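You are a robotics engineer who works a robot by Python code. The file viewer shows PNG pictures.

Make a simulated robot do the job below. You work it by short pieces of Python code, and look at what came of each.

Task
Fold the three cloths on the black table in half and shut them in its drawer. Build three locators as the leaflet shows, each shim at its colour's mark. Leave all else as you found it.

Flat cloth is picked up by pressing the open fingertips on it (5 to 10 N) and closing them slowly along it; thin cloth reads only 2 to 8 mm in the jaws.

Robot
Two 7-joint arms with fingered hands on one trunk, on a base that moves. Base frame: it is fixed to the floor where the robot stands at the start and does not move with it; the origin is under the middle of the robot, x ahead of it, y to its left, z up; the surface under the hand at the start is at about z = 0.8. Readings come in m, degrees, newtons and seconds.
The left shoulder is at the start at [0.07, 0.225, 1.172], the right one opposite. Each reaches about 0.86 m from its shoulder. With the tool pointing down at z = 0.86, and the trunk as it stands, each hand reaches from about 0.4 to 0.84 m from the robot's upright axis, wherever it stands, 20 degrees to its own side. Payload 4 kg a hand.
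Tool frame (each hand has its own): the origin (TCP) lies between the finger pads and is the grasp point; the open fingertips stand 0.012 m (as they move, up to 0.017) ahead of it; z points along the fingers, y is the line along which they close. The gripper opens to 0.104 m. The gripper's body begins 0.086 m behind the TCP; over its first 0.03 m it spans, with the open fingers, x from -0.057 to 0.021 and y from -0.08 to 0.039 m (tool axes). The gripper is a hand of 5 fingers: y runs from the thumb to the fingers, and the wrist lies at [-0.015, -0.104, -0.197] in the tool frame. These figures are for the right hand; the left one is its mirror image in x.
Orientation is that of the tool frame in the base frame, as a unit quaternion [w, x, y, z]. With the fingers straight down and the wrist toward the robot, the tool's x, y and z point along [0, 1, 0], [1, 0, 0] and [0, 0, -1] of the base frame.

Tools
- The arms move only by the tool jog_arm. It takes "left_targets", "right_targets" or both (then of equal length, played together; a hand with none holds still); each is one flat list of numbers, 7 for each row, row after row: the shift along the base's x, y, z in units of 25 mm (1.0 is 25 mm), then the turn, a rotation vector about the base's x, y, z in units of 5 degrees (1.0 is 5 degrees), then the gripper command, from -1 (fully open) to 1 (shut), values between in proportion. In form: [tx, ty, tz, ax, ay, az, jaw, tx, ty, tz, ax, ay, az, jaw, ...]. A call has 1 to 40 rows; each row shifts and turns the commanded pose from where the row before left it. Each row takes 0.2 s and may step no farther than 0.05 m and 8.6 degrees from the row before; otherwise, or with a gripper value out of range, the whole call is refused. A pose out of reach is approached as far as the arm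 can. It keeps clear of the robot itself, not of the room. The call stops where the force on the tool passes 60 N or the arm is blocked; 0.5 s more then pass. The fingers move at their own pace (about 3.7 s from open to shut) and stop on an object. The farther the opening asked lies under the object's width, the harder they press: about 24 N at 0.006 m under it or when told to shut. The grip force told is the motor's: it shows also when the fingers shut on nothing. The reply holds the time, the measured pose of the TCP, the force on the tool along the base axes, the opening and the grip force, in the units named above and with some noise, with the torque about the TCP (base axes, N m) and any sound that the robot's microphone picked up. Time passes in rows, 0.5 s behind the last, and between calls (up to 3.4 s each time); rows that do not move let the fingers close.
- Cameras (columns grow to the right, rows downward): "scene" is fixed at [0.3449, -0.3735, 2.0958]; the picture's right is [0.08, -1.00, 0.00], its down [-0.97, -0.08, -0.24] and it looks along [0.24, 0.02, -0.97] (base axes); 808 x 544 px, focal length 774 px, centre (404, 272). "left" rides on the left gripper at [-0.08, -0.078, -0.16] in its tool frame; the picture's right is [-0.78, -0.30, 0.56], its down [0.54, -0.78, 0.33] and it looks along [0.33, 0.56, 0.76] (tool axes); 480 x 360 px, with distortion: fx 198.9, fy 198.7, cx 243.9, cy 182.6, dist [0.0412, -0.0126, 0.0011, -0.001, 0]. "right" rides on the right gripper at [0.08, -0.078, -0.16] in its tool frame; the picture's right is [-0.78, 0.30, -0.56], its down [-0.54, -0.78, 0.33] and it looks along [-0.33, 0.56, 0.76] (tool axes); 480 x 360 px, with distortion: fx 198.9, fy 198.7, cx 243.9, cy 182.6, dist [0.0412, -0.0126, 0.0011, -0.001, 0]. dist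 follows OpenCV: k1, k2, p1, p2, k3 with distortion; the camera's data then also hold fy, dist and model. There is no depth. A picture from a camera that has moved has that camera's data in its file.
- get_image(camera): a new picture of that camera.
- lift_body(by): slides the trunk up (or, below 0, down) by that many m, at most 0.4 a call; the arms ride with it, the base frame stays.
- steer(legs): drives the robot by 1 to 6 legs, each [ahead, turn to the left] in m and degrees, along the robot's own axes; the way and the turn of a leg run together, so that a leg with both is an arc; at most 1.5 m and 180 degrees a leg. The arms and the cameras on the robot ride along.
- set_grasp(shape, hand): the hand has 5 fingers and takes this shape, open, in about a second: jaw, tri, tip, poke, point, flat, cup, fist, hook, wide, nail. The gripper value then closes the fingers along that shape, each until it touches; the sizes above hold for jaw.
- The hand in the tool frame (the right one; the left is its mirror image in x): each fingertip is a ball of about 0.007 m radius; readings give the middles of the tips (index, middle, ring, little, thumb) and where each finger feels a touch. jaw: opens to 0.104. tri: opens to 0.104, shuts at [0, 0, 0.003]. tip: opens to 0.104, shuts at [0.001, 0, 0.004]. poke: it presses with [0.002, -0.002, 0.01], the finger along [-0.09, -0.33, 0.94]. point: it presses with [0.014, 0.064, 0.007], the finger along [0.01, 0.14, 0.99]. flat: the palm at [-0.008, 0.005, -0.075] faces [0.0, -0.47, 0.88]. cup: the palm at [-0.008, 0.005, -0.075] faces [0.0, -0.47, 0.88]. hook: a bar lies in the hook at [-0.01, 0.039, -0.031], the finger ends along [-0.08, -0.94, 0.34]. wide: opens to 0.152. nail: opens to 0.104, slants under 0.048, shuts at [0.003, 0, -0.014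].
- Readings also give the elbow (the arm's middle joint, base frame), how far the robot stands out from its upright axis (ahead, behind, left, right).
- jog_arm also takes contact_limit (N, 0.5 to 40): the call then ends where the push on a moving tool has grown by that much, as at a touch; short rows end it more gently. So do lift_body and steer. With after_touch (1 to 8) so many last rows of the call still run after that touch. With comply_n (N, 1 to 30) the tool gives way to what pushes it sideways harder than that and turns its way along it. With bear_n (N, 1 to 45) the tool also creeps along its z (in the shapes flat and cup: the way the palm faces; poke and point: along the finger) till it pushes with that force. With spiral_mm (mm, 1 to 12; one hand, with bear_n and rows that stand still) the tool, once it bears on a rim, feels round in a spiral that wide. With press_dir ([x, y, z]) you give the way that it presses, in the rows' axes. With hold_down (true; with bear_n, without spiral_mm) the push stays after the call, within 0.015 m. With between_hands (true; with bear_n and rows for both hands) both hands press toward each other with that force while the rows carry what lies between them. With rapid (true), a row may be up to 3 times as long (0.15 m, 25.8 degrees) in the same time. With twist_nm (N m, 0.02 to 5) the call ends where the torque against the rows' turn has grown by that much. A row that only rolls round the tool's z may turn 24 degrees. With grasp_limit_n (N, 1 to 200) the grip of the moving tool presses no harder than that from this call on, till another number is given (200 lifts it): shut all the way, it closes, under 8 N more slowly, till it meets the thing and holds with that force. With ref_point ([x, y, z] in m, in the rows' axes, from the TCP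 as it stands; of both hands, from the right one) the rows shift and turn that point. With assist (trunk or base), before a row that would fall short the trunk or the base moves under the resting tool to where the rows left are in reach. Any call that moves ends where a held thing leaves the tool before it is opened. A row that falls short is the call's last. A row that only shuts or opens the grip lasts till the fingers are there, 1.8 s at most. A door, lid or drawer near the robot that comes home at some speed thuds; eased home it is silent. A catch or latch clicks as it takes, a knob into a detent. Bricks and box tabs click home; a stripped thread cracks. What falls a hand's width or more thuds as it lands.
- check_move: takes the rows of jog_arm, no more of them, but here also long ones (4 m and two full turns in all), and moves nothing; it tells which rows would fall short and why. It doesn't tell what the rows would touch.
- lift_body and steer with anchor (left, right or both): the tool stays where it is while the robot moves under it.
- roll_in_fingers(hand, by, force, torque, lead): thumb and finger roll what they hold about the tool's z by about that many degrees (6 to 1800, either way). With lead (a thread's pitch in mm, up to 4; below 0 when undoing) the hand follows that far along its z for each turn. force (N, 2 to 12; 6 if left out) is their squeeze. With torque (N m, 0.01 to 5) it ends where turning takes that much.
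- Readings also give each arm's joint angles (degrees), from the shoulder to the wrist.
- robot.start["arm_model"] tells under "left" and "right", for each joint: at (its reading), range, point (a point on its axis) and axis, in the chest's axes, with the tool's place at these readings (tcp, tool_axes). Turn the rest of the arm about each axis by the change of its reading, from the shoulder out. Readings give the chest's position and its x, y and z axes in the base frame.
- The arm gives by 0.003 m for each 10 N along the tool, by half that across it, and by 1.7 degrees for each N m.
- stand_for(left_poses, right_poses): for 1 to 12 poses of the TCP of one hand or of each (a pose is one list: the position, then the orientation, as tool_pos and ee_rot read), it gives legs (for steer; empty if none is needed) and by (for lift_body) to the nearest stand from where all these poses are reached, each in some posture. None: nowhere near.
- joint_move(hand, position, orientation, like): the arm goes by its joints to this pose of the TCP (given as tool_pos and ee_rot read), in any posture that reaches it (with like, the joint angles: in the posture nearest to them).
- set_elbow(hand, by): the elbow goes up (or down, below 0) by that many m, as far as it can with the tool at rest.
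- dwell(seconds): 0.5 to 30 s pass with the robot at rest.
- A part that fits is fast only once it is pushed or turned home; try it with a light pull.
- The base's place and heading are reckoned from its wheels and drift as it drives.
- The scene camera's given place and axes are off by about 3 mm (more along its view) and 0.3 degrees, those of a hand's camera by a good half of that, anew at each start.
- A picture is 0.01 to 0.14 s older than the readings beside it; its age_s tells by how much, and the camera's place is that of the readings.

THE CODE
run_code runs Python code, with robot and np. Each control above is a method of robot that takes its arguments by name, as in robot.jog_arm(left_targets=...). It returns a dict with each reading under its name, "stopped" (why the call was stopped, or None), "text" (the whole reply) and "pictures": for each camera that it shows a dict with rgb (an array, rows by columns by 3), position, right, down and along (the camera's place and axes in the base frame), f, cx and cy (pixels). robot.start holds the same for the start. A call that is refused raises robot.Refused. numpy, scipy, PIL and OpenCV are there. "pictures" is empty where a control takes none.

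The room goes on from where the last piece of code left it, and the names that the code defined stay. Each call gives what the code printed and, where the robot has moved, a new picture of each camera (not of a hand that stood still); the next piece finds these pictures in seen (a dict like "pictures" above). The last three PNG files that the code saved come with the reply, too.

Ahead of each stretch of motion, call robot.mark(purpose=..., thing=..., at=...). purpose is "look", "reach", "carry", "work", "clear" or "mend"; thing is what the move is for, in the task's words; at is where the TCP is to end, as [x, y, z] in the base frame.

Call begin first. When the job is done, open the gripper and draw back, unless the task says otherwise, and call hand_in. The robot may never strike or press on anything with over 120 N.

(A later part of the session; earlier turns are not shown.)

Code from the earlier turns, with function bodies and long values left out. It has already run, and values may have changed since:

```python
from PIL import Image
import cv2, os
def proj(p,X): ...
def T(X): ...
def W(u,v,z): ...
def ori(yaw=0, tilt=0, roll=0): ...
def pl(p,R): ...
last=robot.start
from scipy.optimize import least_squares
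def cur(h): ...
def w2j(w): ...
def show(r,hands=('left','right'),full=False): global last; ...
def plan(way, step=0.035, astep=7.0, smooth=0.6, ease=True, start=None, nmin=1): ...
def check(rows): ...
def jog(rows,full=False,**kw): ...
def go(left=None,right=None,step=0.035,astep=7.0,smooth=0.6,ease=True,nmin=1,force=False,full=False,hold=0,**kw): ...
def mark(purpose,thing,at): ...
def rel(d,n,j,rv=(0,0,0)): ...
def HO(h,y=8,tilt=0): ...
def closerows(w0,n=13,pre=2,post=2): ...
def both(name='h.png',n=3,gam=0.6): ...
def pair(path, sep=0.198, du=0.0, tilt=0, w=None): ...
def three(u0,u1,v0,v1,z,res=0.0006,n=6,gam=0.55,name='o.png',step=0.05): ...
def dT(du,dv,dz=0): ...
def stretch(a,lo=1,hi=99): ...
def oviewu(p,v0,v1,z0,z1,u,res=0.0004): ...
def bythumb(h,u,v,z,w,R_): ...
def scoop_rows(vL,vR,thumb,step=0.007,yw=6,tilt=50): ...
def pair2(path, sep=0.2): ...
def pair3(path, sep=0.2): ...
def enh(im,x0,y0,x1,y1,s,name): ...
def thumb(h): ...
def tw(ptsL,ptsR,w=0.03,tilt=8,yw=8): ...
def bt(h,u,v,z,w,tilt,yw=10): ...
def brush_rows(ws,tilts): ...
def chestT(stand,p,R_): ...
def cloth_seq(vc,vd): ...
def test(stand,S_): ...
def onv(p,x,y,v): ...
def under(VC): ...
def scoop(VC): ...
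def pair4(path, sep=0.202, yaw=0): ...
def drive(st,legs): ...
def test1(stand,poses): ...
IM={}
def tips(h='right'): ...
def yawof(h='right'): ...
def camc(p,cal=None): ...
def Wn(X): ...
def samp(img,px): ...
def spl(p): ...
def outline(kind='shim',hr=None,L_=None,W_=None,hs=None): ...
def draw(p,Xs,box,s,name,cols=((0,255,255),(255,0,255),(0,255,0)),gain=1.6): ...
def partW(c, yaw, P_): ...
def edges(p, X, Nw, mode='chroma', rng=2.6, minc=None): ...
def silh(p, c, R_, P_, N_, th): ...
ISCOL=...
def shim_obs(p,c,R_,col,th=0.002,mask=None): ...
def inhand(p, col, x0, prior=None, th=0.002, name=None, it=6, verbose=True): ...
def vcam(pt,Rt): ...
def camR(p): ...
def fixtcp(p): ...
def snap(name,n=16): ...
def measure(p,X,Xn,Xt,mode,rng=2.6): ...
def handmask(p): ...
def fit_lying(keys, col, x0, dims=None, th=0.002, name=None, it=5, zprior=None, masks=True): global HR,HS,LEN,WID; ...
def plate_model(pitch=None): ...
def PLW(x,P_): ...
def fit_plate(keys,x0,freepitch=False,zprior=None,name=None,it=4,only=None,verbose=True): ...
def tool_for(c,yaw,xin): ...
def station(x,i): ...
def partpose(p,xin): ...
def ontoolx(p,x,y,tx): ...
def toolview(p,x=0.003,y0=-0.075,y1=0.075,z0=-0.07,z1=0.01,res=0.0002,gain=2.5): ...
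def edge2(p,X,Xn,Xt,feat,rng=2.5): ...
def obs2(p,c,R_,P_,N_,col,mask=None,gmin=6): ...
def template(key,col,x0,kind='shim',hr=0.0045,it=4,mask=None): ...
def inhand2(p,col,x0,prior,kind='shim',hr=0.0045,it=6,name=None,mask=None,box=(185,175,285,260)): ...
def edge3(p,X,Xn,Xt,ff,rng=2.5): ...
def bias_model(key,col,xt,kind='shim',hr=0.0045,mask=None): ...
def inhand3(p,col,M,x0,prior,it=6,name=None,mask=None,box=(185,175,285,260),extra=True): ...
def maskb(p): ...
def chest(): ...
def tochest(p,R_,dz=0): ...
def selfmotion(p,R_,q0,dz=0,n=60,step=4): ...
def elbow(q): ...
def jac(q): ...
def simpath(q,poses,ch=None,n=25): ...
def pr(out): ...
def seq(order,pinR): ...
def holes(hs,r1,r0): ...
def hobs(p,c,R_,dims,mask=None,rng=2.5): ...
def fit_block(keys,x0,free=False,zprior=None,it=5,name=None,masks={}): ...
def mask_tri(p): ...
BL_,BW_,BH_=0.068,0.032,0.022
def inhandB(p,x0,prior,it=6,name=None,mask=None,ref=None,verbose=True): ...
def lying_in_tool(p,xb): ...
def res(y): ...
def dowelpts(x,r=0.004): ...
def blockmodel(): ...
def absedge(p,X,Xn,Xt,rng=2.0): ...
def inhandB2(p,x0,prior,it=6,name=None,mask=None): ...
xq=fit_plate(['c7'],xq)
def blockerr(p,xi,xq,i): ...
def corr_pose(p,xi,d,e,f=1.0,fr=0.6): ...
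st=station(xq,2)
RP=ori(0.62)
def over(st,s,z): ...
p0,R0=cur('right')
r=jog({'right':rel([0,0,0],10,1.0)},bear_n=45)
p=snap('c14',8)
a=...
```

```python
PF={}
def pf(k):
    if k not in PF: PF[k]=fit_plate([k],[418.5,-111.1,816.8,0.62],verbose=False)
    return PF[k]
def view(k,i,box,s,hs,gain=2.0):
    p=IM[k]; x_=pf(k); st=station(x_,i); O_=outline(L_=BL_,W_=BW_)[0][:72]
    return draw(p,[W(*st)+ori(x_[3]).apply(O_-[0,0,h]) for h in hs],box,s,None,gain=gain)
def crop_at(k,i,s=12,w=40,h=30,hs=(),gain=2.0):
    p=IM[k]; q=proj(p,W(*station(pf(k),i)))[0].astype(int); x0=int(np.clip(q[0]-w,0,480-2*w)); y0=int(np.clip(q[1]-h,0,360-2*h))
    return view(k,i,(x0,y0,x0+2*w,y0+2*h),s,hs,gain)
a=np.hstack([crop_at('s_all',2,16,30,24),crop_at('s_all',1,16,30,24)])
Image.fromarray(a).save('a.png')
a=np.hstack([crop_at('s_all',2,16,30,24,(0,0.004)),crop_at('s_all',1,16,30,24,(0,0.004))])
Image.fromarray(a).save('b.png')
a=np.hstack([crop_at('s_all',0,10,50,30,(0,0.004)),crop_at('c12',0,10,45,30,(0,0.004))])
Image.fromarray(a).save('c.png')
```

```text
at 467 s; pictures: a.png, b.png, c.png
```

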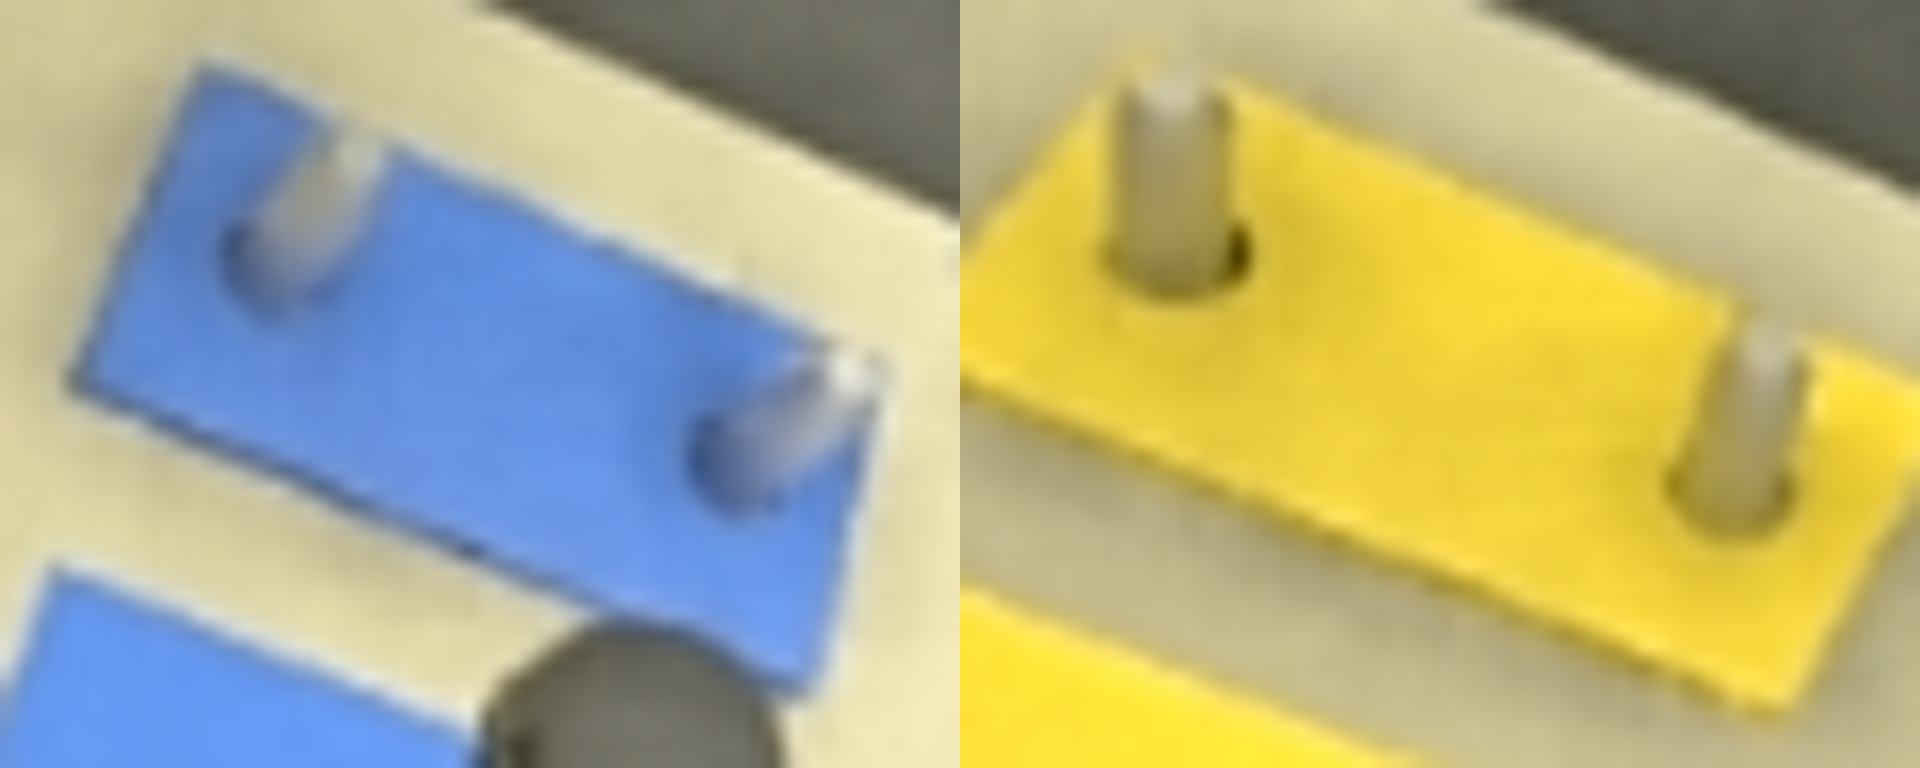

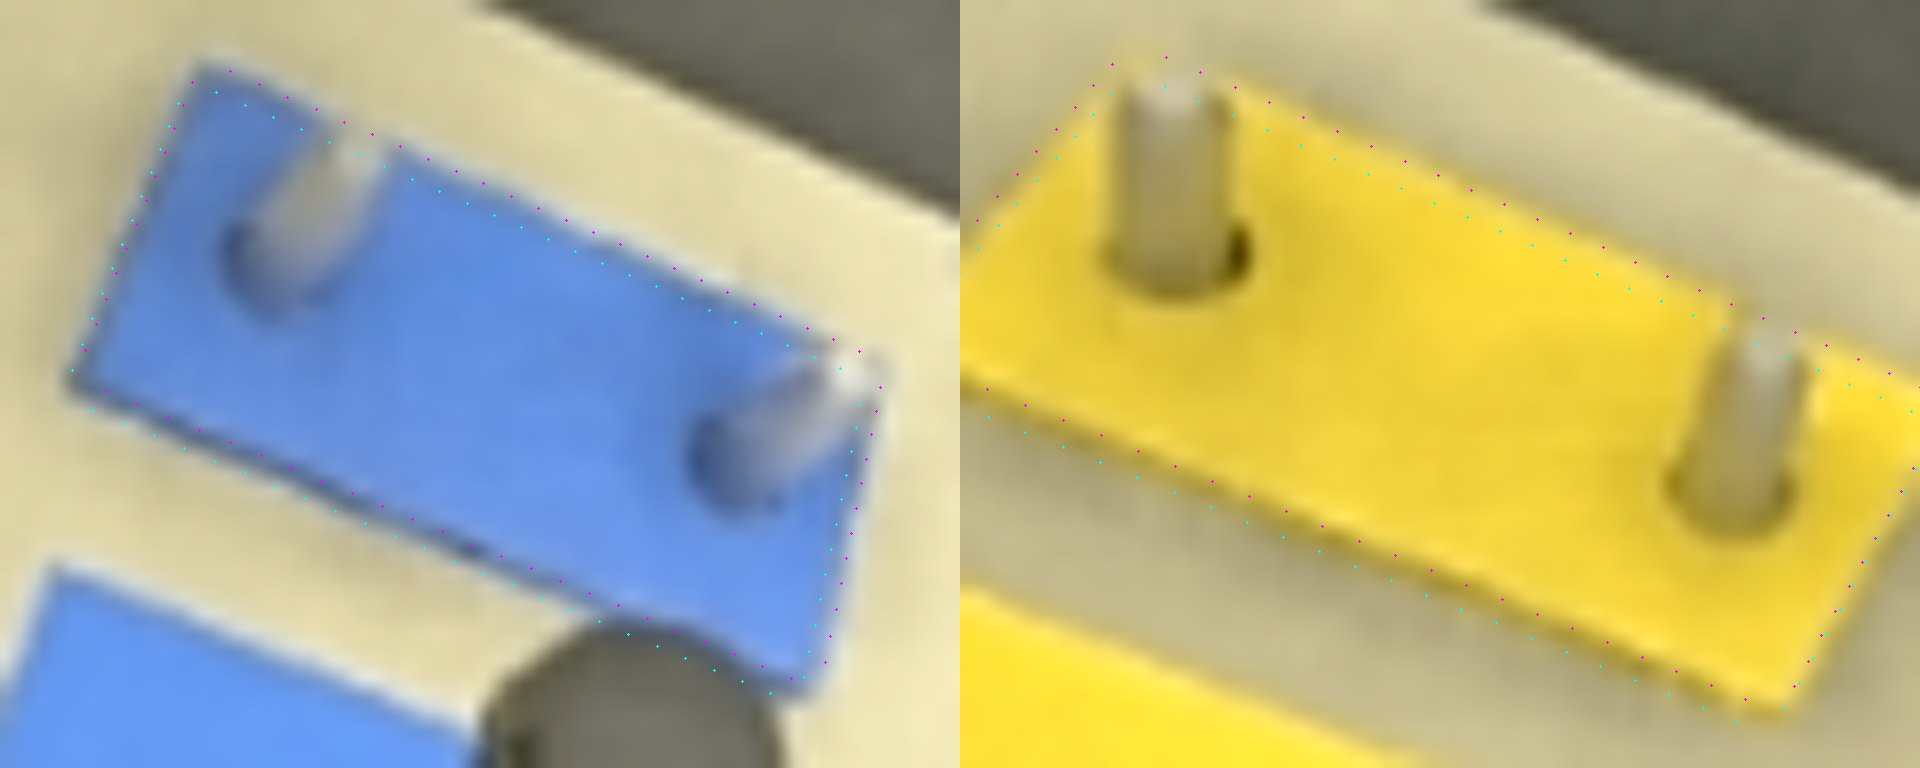

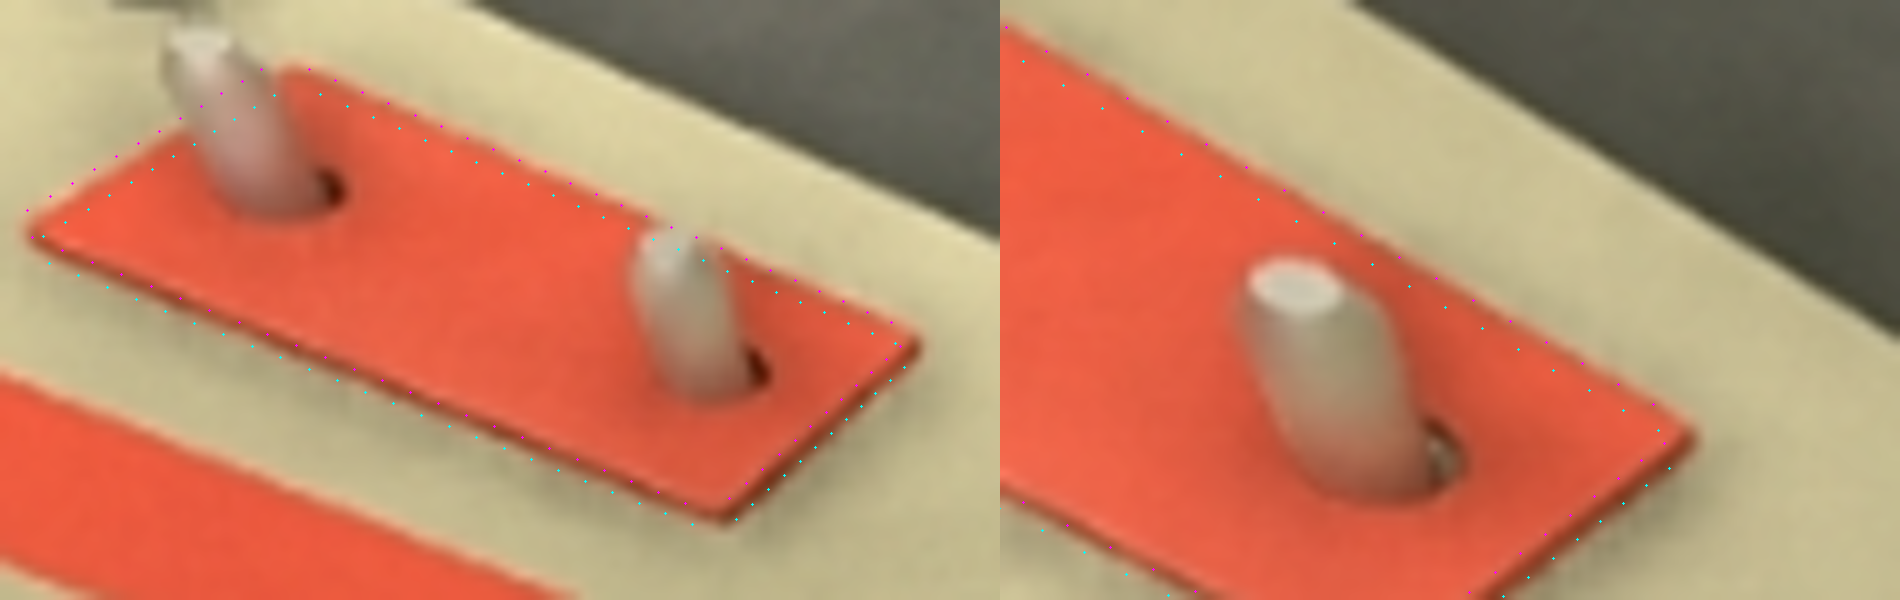

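```python
def corner_overlay(k,i,box,s,hs,gain=2.0):
    p=IM[k]; x_=pf(k); st=station(x_,i); x0,y0,x1,y1=box
    a=cv2.resize(np.clip(p['rgb'][y0:y1,x0:x1]*gain,0,255).astype(np.uint8),None,fx=s,fy=s,interpolation=cv2.INTER_CUBIC)
    for sx,sy in ((1,1),(1,-1),(-1,-1)):
        for h,c in zip(hs,((0,255,255),(255,0,255),(255,0,0),(0,255,0),(255,255,255))):
            q=proj(camc(p),W(*st)+ori(x_[3]).apply([sx*BL_/2,sy*BW_/2,-h]))[0]
            cv2.drawMarker(a,(int((q[0]-x0)*s),int((q[1]-y0)*s)),c,0,7,1)
    return a
Image.fromarray(corner_overlay('c13',2,(195,195,280,270),16,(0,0.003,0.0067,0.0255,0.0292))).save('a.png')
Image.fromarray(corner_overlay('c11',2,(190,180,265,255),16,(0,0.003,0.0067,0.0255,0.0292))).save('b.png')
```

```text
at 467 s; pictures: a.png, b.png
```

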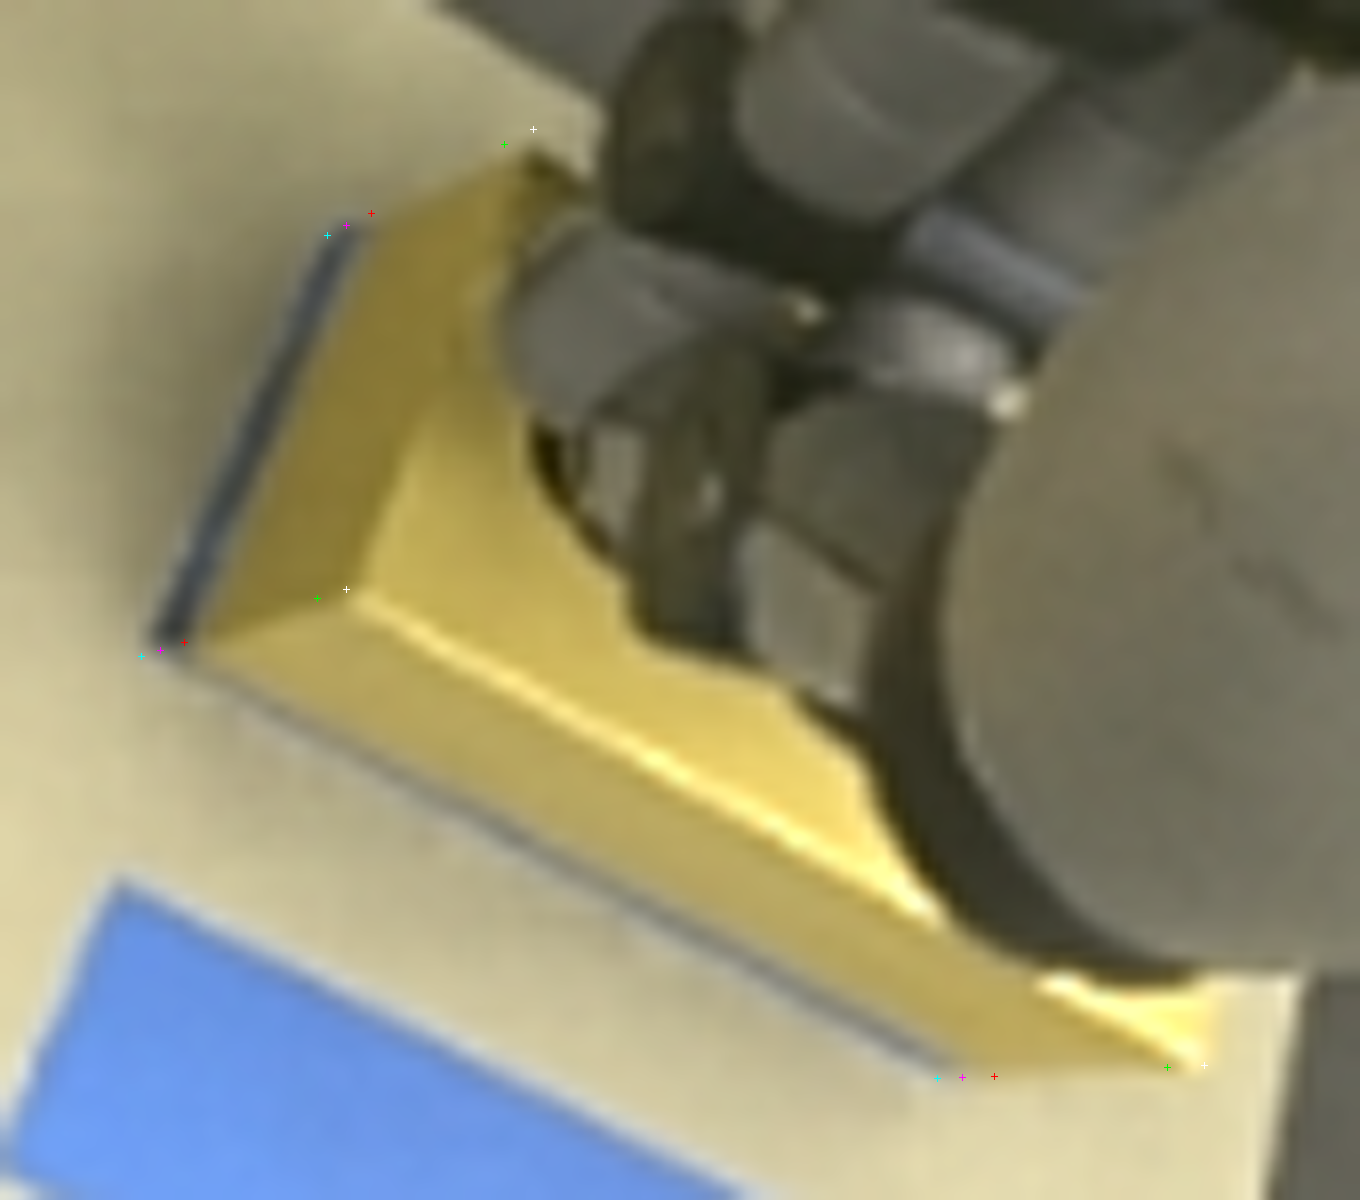

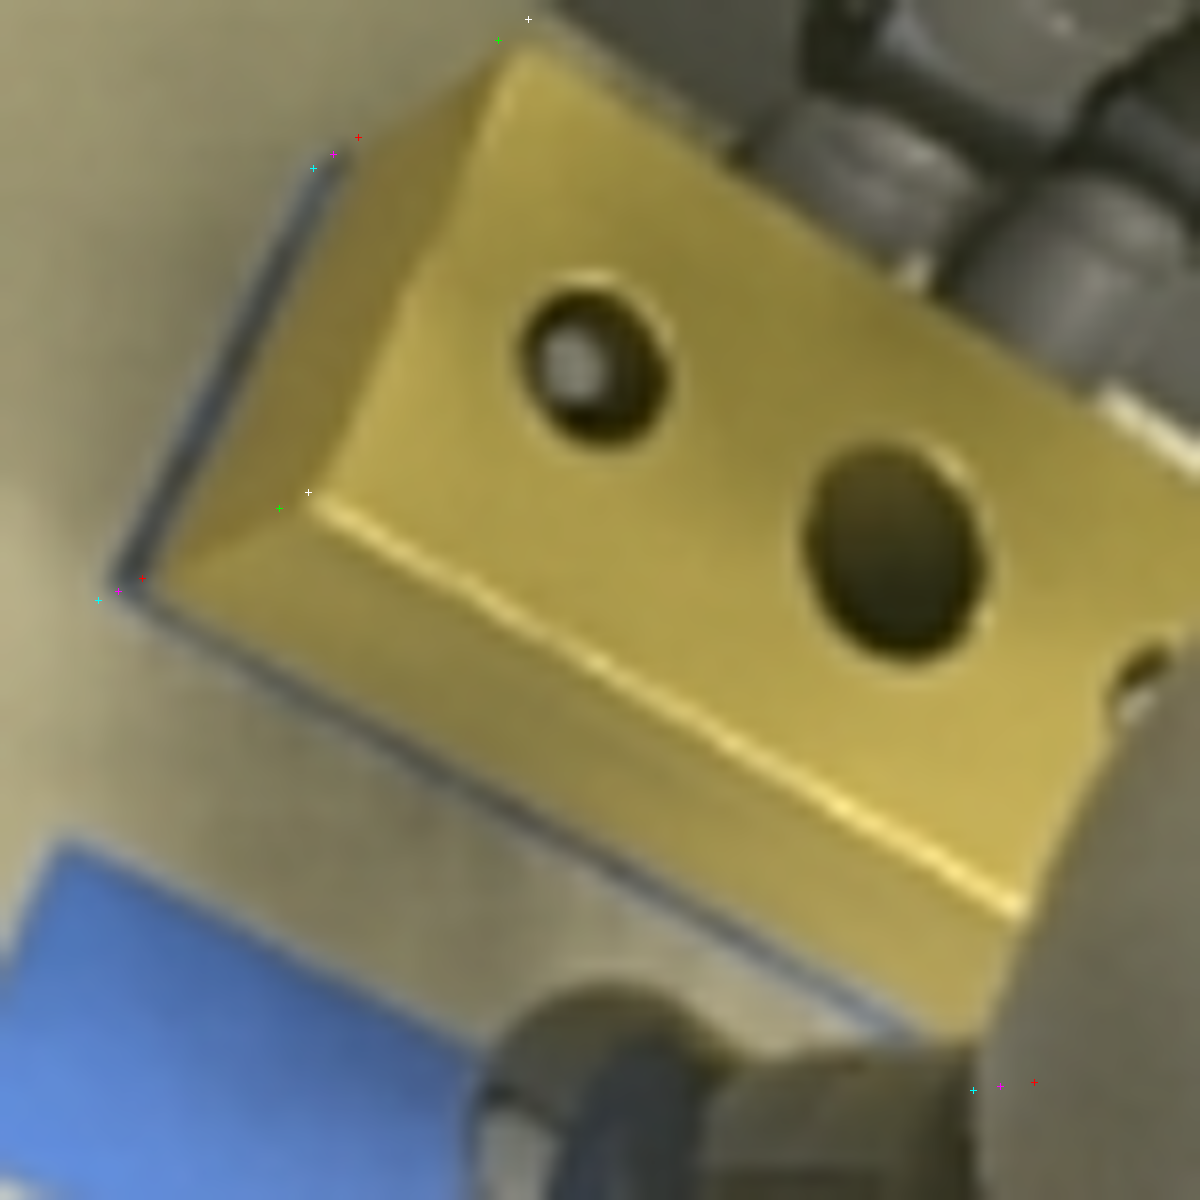

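```python
r=robot.dwell(seconds=0.5); show(r,('right',)); print(last['chest position'],last['chest axes'],last['robot x, y, heading'])
```

```text
t 467.6 stopped: None
  right T [ 0.426  -0.3068  0.8531] F [-4.8, 2.3, 42.2] M [-0.15, 0.2, -0.1] w 0.0 grip 10.8 q [-29.5, 43.5, 35.5, 82.7, 49.2, -43.7, 3.4]
  | left_mean force: [-2.01, 0.01, -0.36]
  | right_mean force: [-4.63, 2.09, 42.03]
[0.1847, -0.0816, 1.3049] [[0.9496, 0.3134, 0.0031], [-0.3133, 0.9496, -0.0063], [-0.005, 0.005, 1.0]] [0.1888, -0.0904, 18.5]
at 468 s; pictures: scene
```

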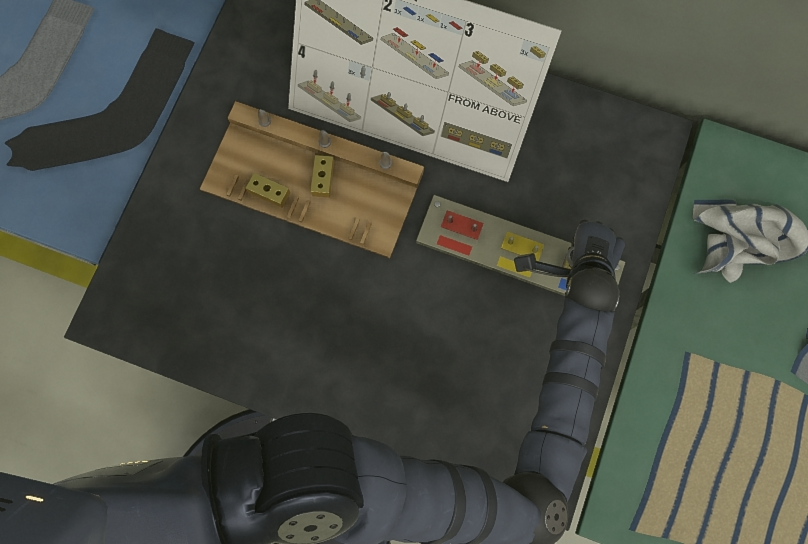

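```python
r=jog({'right':rel(dT(-0.001,-0.001,-0.008),8,1.0)+rel([0,0,0],3,1.0)})
print(last['right_fingertips'])
p=snap('c15',8); print(T(p['tcp'][0]))
Image.fromarray(np.hstack([corner_overlay(k,2,(195,195,280,280),11,(0,0.003,0.0067,0.0255,0.0292)) for k in ('c14','c15')])).save('a.png')
```

```text
t 470.3 stopped: None
  right T [ 0.4268 -0.3061  0.8532] F [-3.0, 1.6, 54.3] M [0.03, 0.45, -0.09] w 0.0 grip 5.2 q [-29.2, 43.4, 35.3, 82.1, 49.8, -42.8, 2.7]
  | left_mean force: [-1.87, -0.79, 0.5]
  | right_mean force: [-3.03, 1.62, 54.73]
  | right_touch: [[0.0043, -0.0024, 0.0033], -, -, -, -]
  | right joints allow a turn about the tool's z of: [150.0, -80.0]
[[0.0068, -0.0054, 0.0015], [-0.0096, -0.0017, 0.0007], [-0.0253, -0.0049, -0.0589], [-0.0375, -0.0068, -0.0663], [-0.0003, -0.001, 0.0007]]
[ 0.4274 -0.3057  0.8533]
at 470 s; pictures: scene, a.png
```

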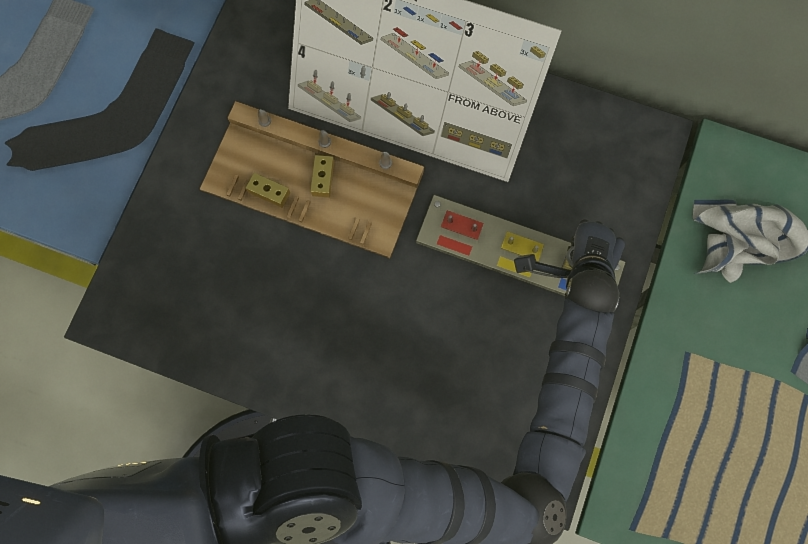

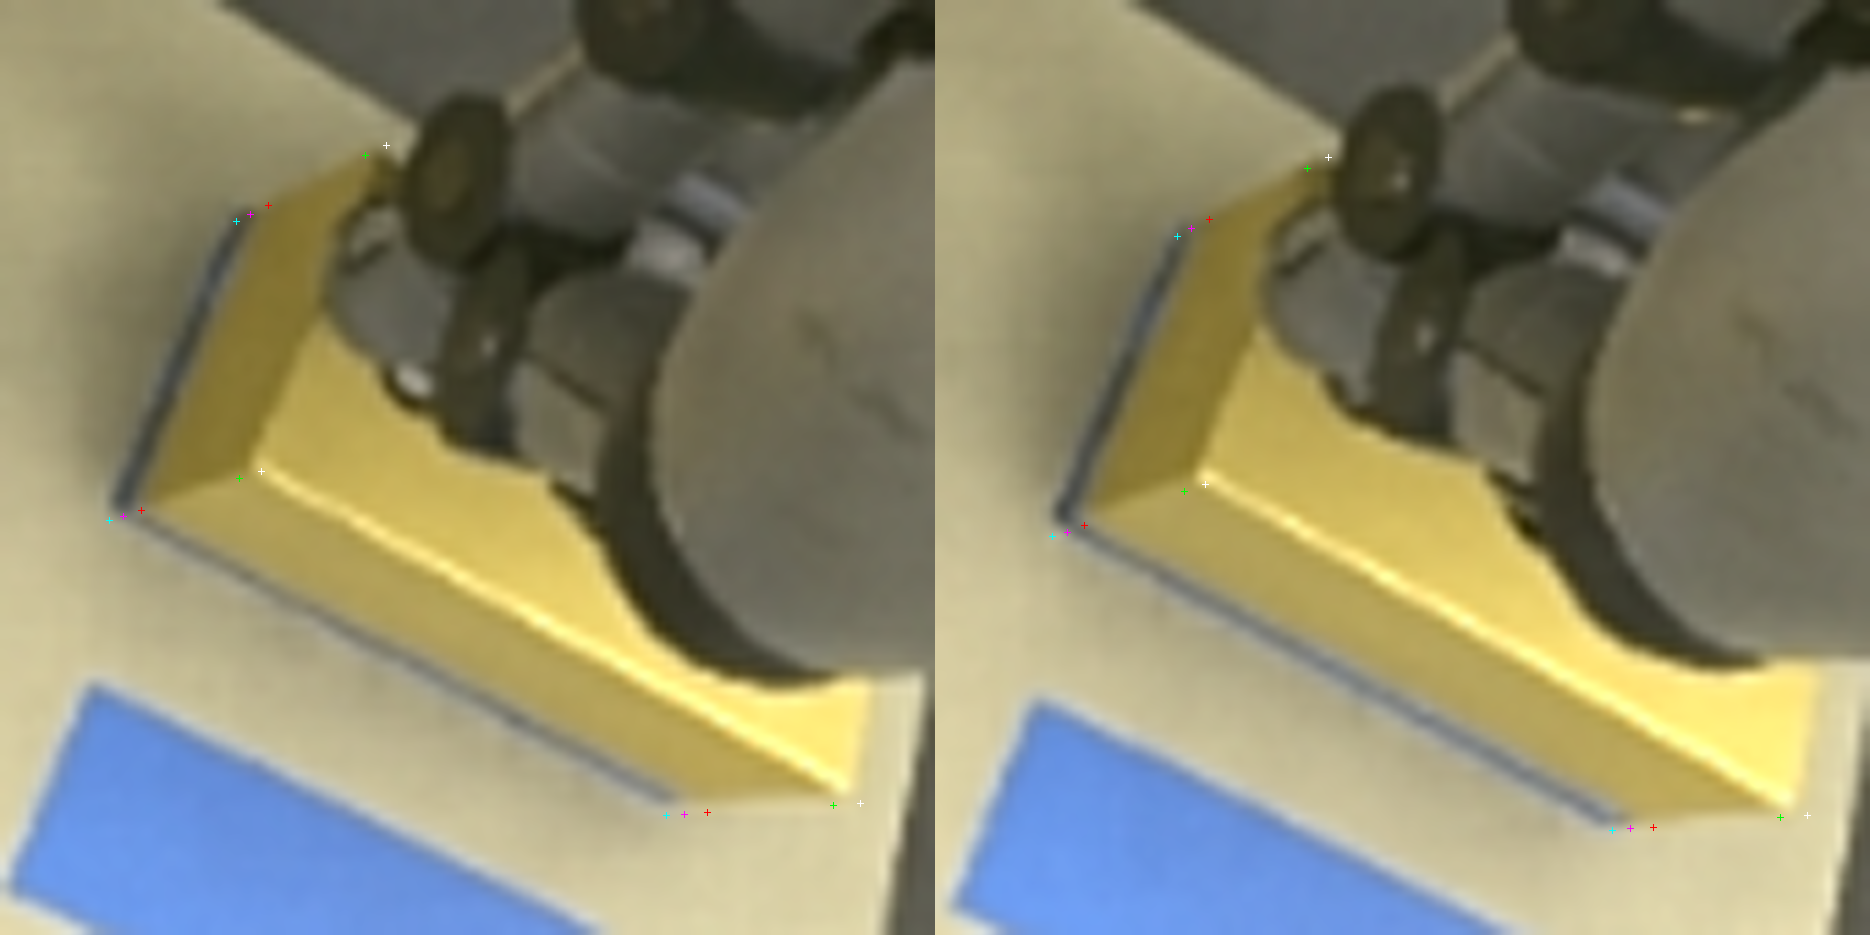

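```python
def line_fit(keys,A,B,free,x0=(0,0),n=30,name=None,it=4,rng=3):
    # edge A-B (table frame), shifted along 'free' (unit, table) and z
    A=np.array(A,float);B=np.array(B,float); s=np.linspace(0,1,n)[:,None]; P0=A+(B-A)*s; t=(B-A)/np.linalg.norm(B-A); fr=np.array(free,float)
    x=np.r_[x0,0.0]
    PP=lambda x:Wn(P0+fr*(x[0]+x[2]*(s-0.5))/1000+np.array([0,0,x[1]/1000]))
    for i in range(it):
        obs=[]
        for k in keys:
            p=IM[k]; X=PP(x); m,nn,g=absedge(p,X,X+dT(*fr)*0.001,X+dT(*t)*0.001,rng); q=proj(p,X)
            ok=(g>8)&(q[:,0]>6)&(q[:,0]<474)&(q[:,1]>6)&(q[:,1]<354)&~handmask(p)(q); obs.append((p,ok,m,nn))
        res=lambda x:np.concatenate([((proj(p,PP(x)[ok])-m[ok])*nn[ok]).sum(1)/0.2 for p,ok,m,nn in obs if ok.any()])
        s_=least_squares(res,x,loss='soft_l1'); x=s_.x
    print('line',x.round(2),'z',round(A[2]*1000+x[1],2),[int(o[1].sum()) for o in obs],'rms',round(float(np.sqrt(np.mean(s_.fun**2)))*0.2,2))
    return x
_=line_fit(['y_pre','y2','y5','y7','c1'],(0.335,0.347,0.809),(0.44,0.347,0.809),(0,1,0))
_=line_fit(['y_pre','y5','y7'],(0.335,0.347,0.809),(0.44,0.347,0.809),(0,1,0))
# blue shim holes on the tray, several views
def fit_shim_holes(keys,x0,feat,col):
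    x=np.r_[np.array(x0[:3])*1000,x0[3],44,4.7]
    for i in range(5):
        obs=[]
        for k in keys:
            p=IM[k]; P_,N_,lab=holes(x[4]/1000,x[5]/1000,0.001); P_,N_=P_[:48],N_[:48]; Tn=np.cross([0,0,1],N_); f=lambda A:W(*x[:3]/1000)+ori(x[3]).apply(A)
            m,n,g,ins,out=edge2(p,f(P_),f(P_+N_*0.001),f(P_+Tn*0.001),np.array(feat,float),2.0); ok=(g>4)&ISCOL[col](ins)&~handmask(p)(proj(p,f(P_))); obs.append((p,ok,m,n))
        def res(y):
            P_=holes(y[4]/1000,y[5]/1000,0.001)[0][:48]
            return np.concatenate([((proj(p,W(*y[:3]/1000)+ori(y[3]).apply(P_[ok]))-m[ok])*n[ok]).sum(1)/0.2 for p,ok,m,n in obs if ok.any()]+[[(y[4]-44)/0.05]])
        s_=least_squares(res,x,loss='soft_l1'); x=s_.x
    print(col,x.round(2),[int(o[1].sum()) for o in obs],'rms',round(float(np.sqrt(np.mean(s_.fun**2)))*0.2,2))
fit_shim_holes(['y_pre','y2','y6','b1','b2','b3'],(0.3439,0.1032,0.813,-4.5),(0,0,1),'blue')
fit_shim_holes(['b1','b2','b3'],(0.3439,0.1032,0.813,-4.5),(0,0,1),'blue')
fit_shim_holes(['y5','y6'],(0.401,0.3093,0.8115,-1.4),(0,1,0),'yellow')
xA=fit_block(['y_pre','y2','y6','b1','b3','c1'],(0.358,0.2277,0.832,-4))
```

```text
line [-0.8  -1.84  1.44] z 807.16 [30, 17, 30, 30, 29] rms 0.47
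line [-0.81 -0.64  1.01] z 808.36 [30, 30, 30] rms 0.15
blue [344.16 102.99 812.61  -4.18  44.03   4.65] [6, 0, 0, 24, 32, 24] rms 0.16
blue [343.85 103.31 813.27  -4.14  44.     4.66] [24, 32, 24] rms 0.15
yellow [400.31 310.   813.    -1.44  44.     4.66] [48, 32] rms 0.12
block [358.11 227.67 832.34  -4.    44.     4.69   6.58] +- [0.02 0.02 0.03 0.06 0.01 0.02 0.02] n [72, 68, 72, 72, 72, 72] rms 0.4
at 470 s; pictures: none, as the robot has not moved
```

```python
mark('clear','block',W(0.42,-0.31,0.89))
r=jog({'right':rel(dT(0,0,0.03),3,1.0)+rel(dT(-0.005,0.005,0.035),2,w2j(0.01))})
pB=W(0.4167,0.1486,0); RB=ori(-74.1)
way=[(W(0.40,-0.2,0.90),ori(-10),0.03),(W(0.40,0.06,0.895),ori(-55),0.046),(pB+dT(-0.002,0,0.872),ori(-70),0.046),(pB+[0,0,0.85],RB,0.046)]
pr(simpath(last['right_joint angles'],[w[:2] for w in way]+[(pB+[0,0,0.825],RB)]))
print(check(plan({'right':way+[(pB+[0,0,0.825],RB,0.046)]},0.035,7,0.5)))
```

```text
t 472.0 stopped: None
  right T [ 0.4152 -0.3067  0.882 ] F [-0.4, -0.2, 0.2] M [-0.17, 0.09, -0.04] w 0.0076 grip 0.0 q [-34.4, 43.7, 40.8, 90.5, 49.1, -50.2, 7.1]
  | right joints allow a turn about the tool's z of: [190.0, -110.0]
   [-25.  37.  31. 109.  24. -68.  35.] smin 0.098 margin 32 err 0.0000 [ 0.   -0.3   1.06]
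   [  19.    9.   -5.   93.  -28. -109.   81.] smin 0.128 margin 6 err 0.0000 [ 0.1  -0.05  1.  ]
   [  34.   -2.   -6.   65.  -35. -109.  101.] smin 0.108 margin 5 err 0.0000 [0.13 0.04 1.04]
   [  36.   -2.   -4.   58.  -35. -106.  106.] smin 0.095 margin 6 err 0.0000 [0.13 0.05 1.05]
   [  36.   -3.   -4.   53.  -35. -102.  109.] smin 0.087 margin 9 err 0.0000 [0.13 0.05 1.05]
every row is in reach
at 472 s; pictures: scene, right, left
```

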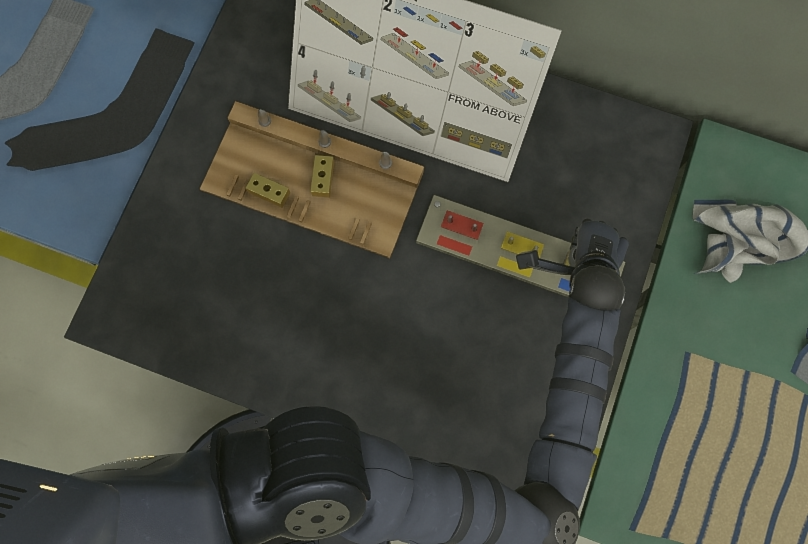

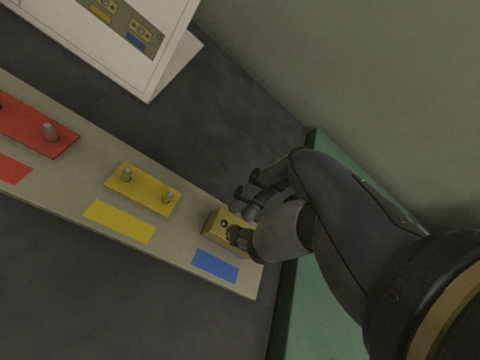

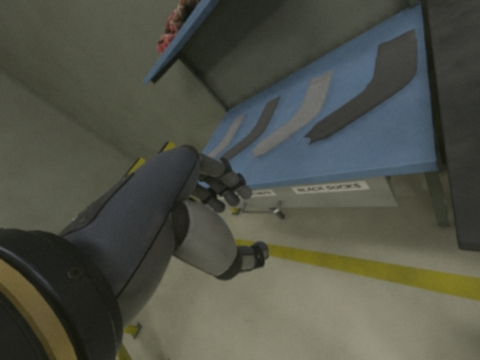

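```python
mark('reach','block',pB+[0,0,0.825])
way=[(W(0.40,-0.2,0.895),ori(-10),0.03),(W(0.40,0.06,0.89),ori(-48),0.046),(pB+dT(-0.003,-0.004,0.868),ori(-68),0.046),(pB+[0,0,0.85],RB,0.046)]
r=go(right=way,step=0.035,astep=7,smooth=0.5,hold=2)
p=snap('d1',12)
xB=fit_block(['d1'],(0.4167,0.1486,0.832,-74.1),name='a.png',masks={'d1':lambda px:px[:,0]>252})
print(last['right_fingertips'])
```

```text
t 475.7 stopped: None
  right T [0.4162 0.1494 0.85  ] F [-1.0, 1.7, 0.3] M [-0.29, 0.1, 0.26] w 0.0446 grip 0.0 q [35.7, -1.1, -6.6, 57.7, -32.4, -107.0, 107.7]
  | left_mean force: [-1.33, 0.22, 0.67]
  | right_mean force: [-1.14, 1.86, 0.47]
  | right joints allow a turn about the tool's z of: [40.0, -230.0]
block [415.91 149.82 833.23 -73.96  44.     4.61   6.57] +- [0.15 0.24 0.43 0.14 0.01 0.04 0.05] n [72] rms 0.1
[[0.0096, 0.0302, 0.0035], [-0.0081, 0.03, 0.0036], [-0.0235, -0.0068, -0.0556], [-0.0363, -0.0082, -0.0619], [-0.0011, -0.0312, 0.0029]]
at 476 s; pictures: scene, right, a.png
```

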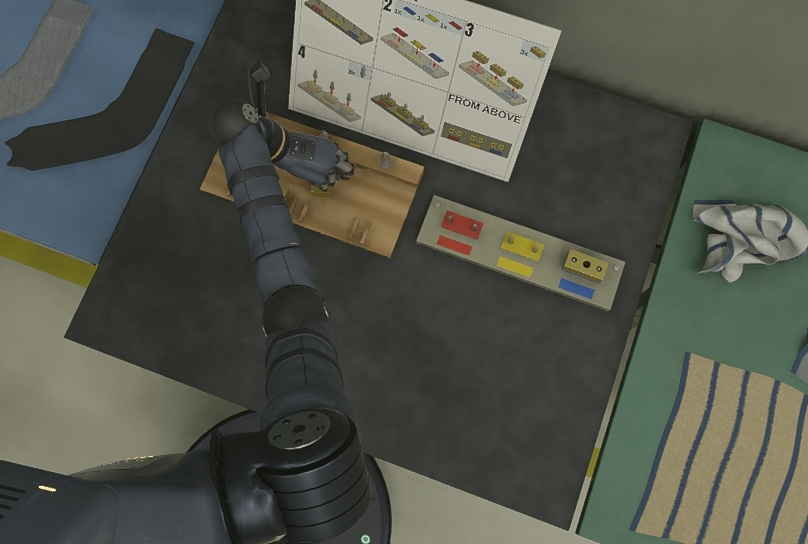

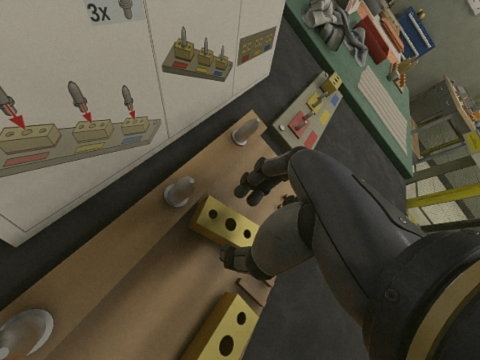

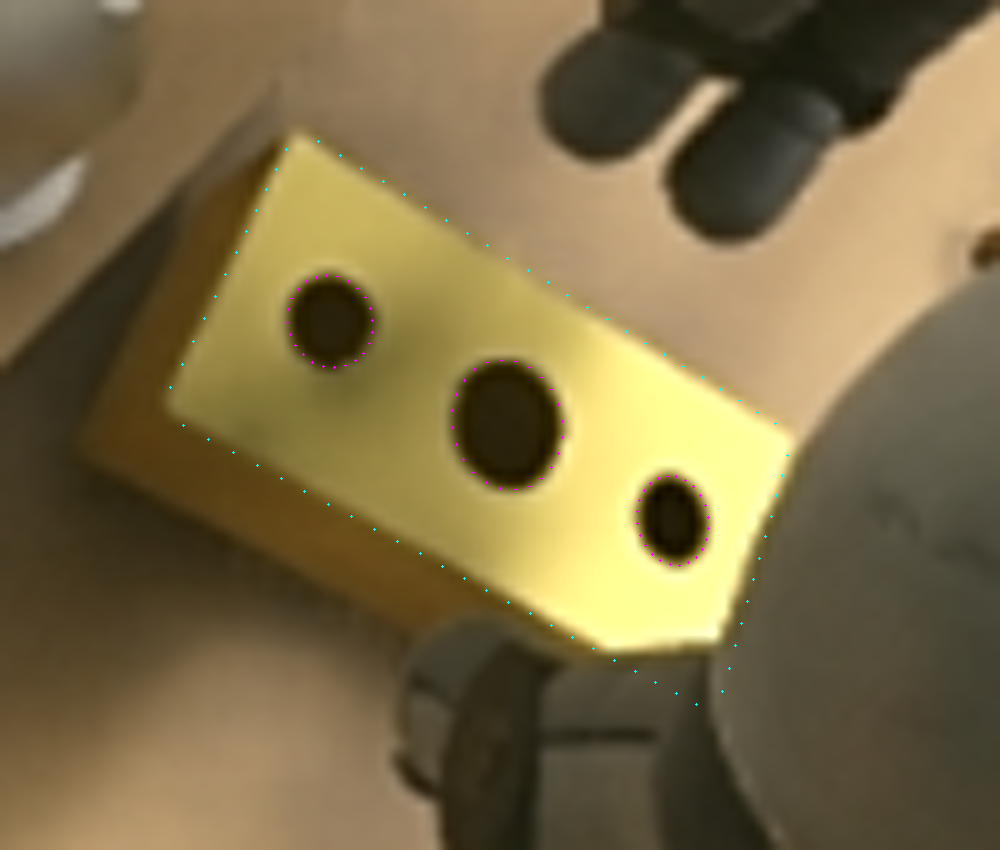

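```python
enh(p,0,0,290,185,6,'b.png')
pB=W(0.4158,0.1493,0); RB=ori(-74.0)
r=go(right=[(pB+[0,0,0.8245],RB,0.044)],step=0.008,contact_limit=6)
p=snap('d2',6)
if r['stopped'] is None:
    r=jog({'right':[[0]*6+[w2j(0.036)]]+[[0]*6+[1.0]]*2},grasp_limit_n=24)
    p=snap('d3',6)
    if 0.024<last['right_gripper_width']<0.04:
        mark('carry','block',W(0.4197,-0.2212,0.837))
        r=jog({'right':rel(dT(-0.006,0,0.032),3,1.0)})
        p=snap('d4',12)
        xB2=fit_block(['d1','d2'],(0.4159,0.1498,0.833,-74),masks={'d1':mask_tri(p),'d2':mask_tri(p)})
        x0=lying_in_tool(IM['d3'],xB2); print(x0.round(2))
        xi=inhandB2(IM['d3'],x0,(x0,[5,5,0.2,3,3,3]))
        xin=inhandB2(p,xi,(x0,[5,5,0.2,3,3,3]),name='a.png')
```

```text
t 477.2 stopped: None
  right T [0.4154 0.1489 0.8234] F [-1.0, 2.4, 2.3] M [-0.23, 0.13, 0.04] w 0.0432 grip 0.1 q [35.7, -1.4, -5.9, 53.0, -31.8, -102.7, 109.9]
  | right joints allow a turn about the tool's z of: [30.0, -220.0]
t 478.5 stopped: None
  right T [0.4154 0.149  0.8238] F [-1.2, 1.4, 1.9] M [-0.15, 0.2, -0.03] w 0.0276 grip 24.3 q [35.7, -1.4, -5.9, 53.0, -31.9, -102.8, 109.9]
  | left_mean force: [-1.36, 0.27, 0.92]
  | right_mean force: [-0.91, 1.98, 1.99]
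  | right_touch: [[0.0082, 0.017, 0.0042], [-0.0082, 0.0165, 0.0034], -, -, [-0.0004, -0.0146, 0.0018]]
  | right joints allow a turn about the tool's z of: [30.0, -220.0]
t 479.6 stopped: None
  right T [0.4107 0.1486 0.856 ] F [-1.2, 1.8, -4.7] M [-0.27, -0.03, -0.2] w 0.0267 grip 24.0 q [34.5, -1.3, -6.2, 61.1, -32.7, -108.7, 106.3]
  | right_touch: [[0.0077, 0.0176, 0.0035], [-0.0084, 0.0162, 0.003], -, -, [0.0004, -0.0146, 0.0016]]
  | right joints allow a turn about the tool's z of: [50.0, -240.0]
block [416.02 149.69 833.   -74.07  44.     4.64   6.57] +- [0.14 0.25 0.44 0.14 0.01 0.04 0.04] n [55, 47] rms 0.16
[-0.92 -1.   -8.91 -0.13  0.16 -0.  ]
in hand [-0.32 -0.06 -9.64 -1.91  0.43 -0.43 -0.61 -0.28  0.05  0.83] +- [0.24 0.26 0.5  0.83 0.45 0.26] n [23, 24, 20, 12, 10, 11] rms 0.9
in hand [-0.02 -0.08 -9.74 -3.09  0.21 -0.42 -0.77  0.13 -0.06  1.1 ] +- [0.23 0.26 0.49 0.85 0.45 0.26] n [24, 24, 20, 12, 8, 10] rms 1.19
at 480 s; pictures: scene, right, b.png, a.png
```

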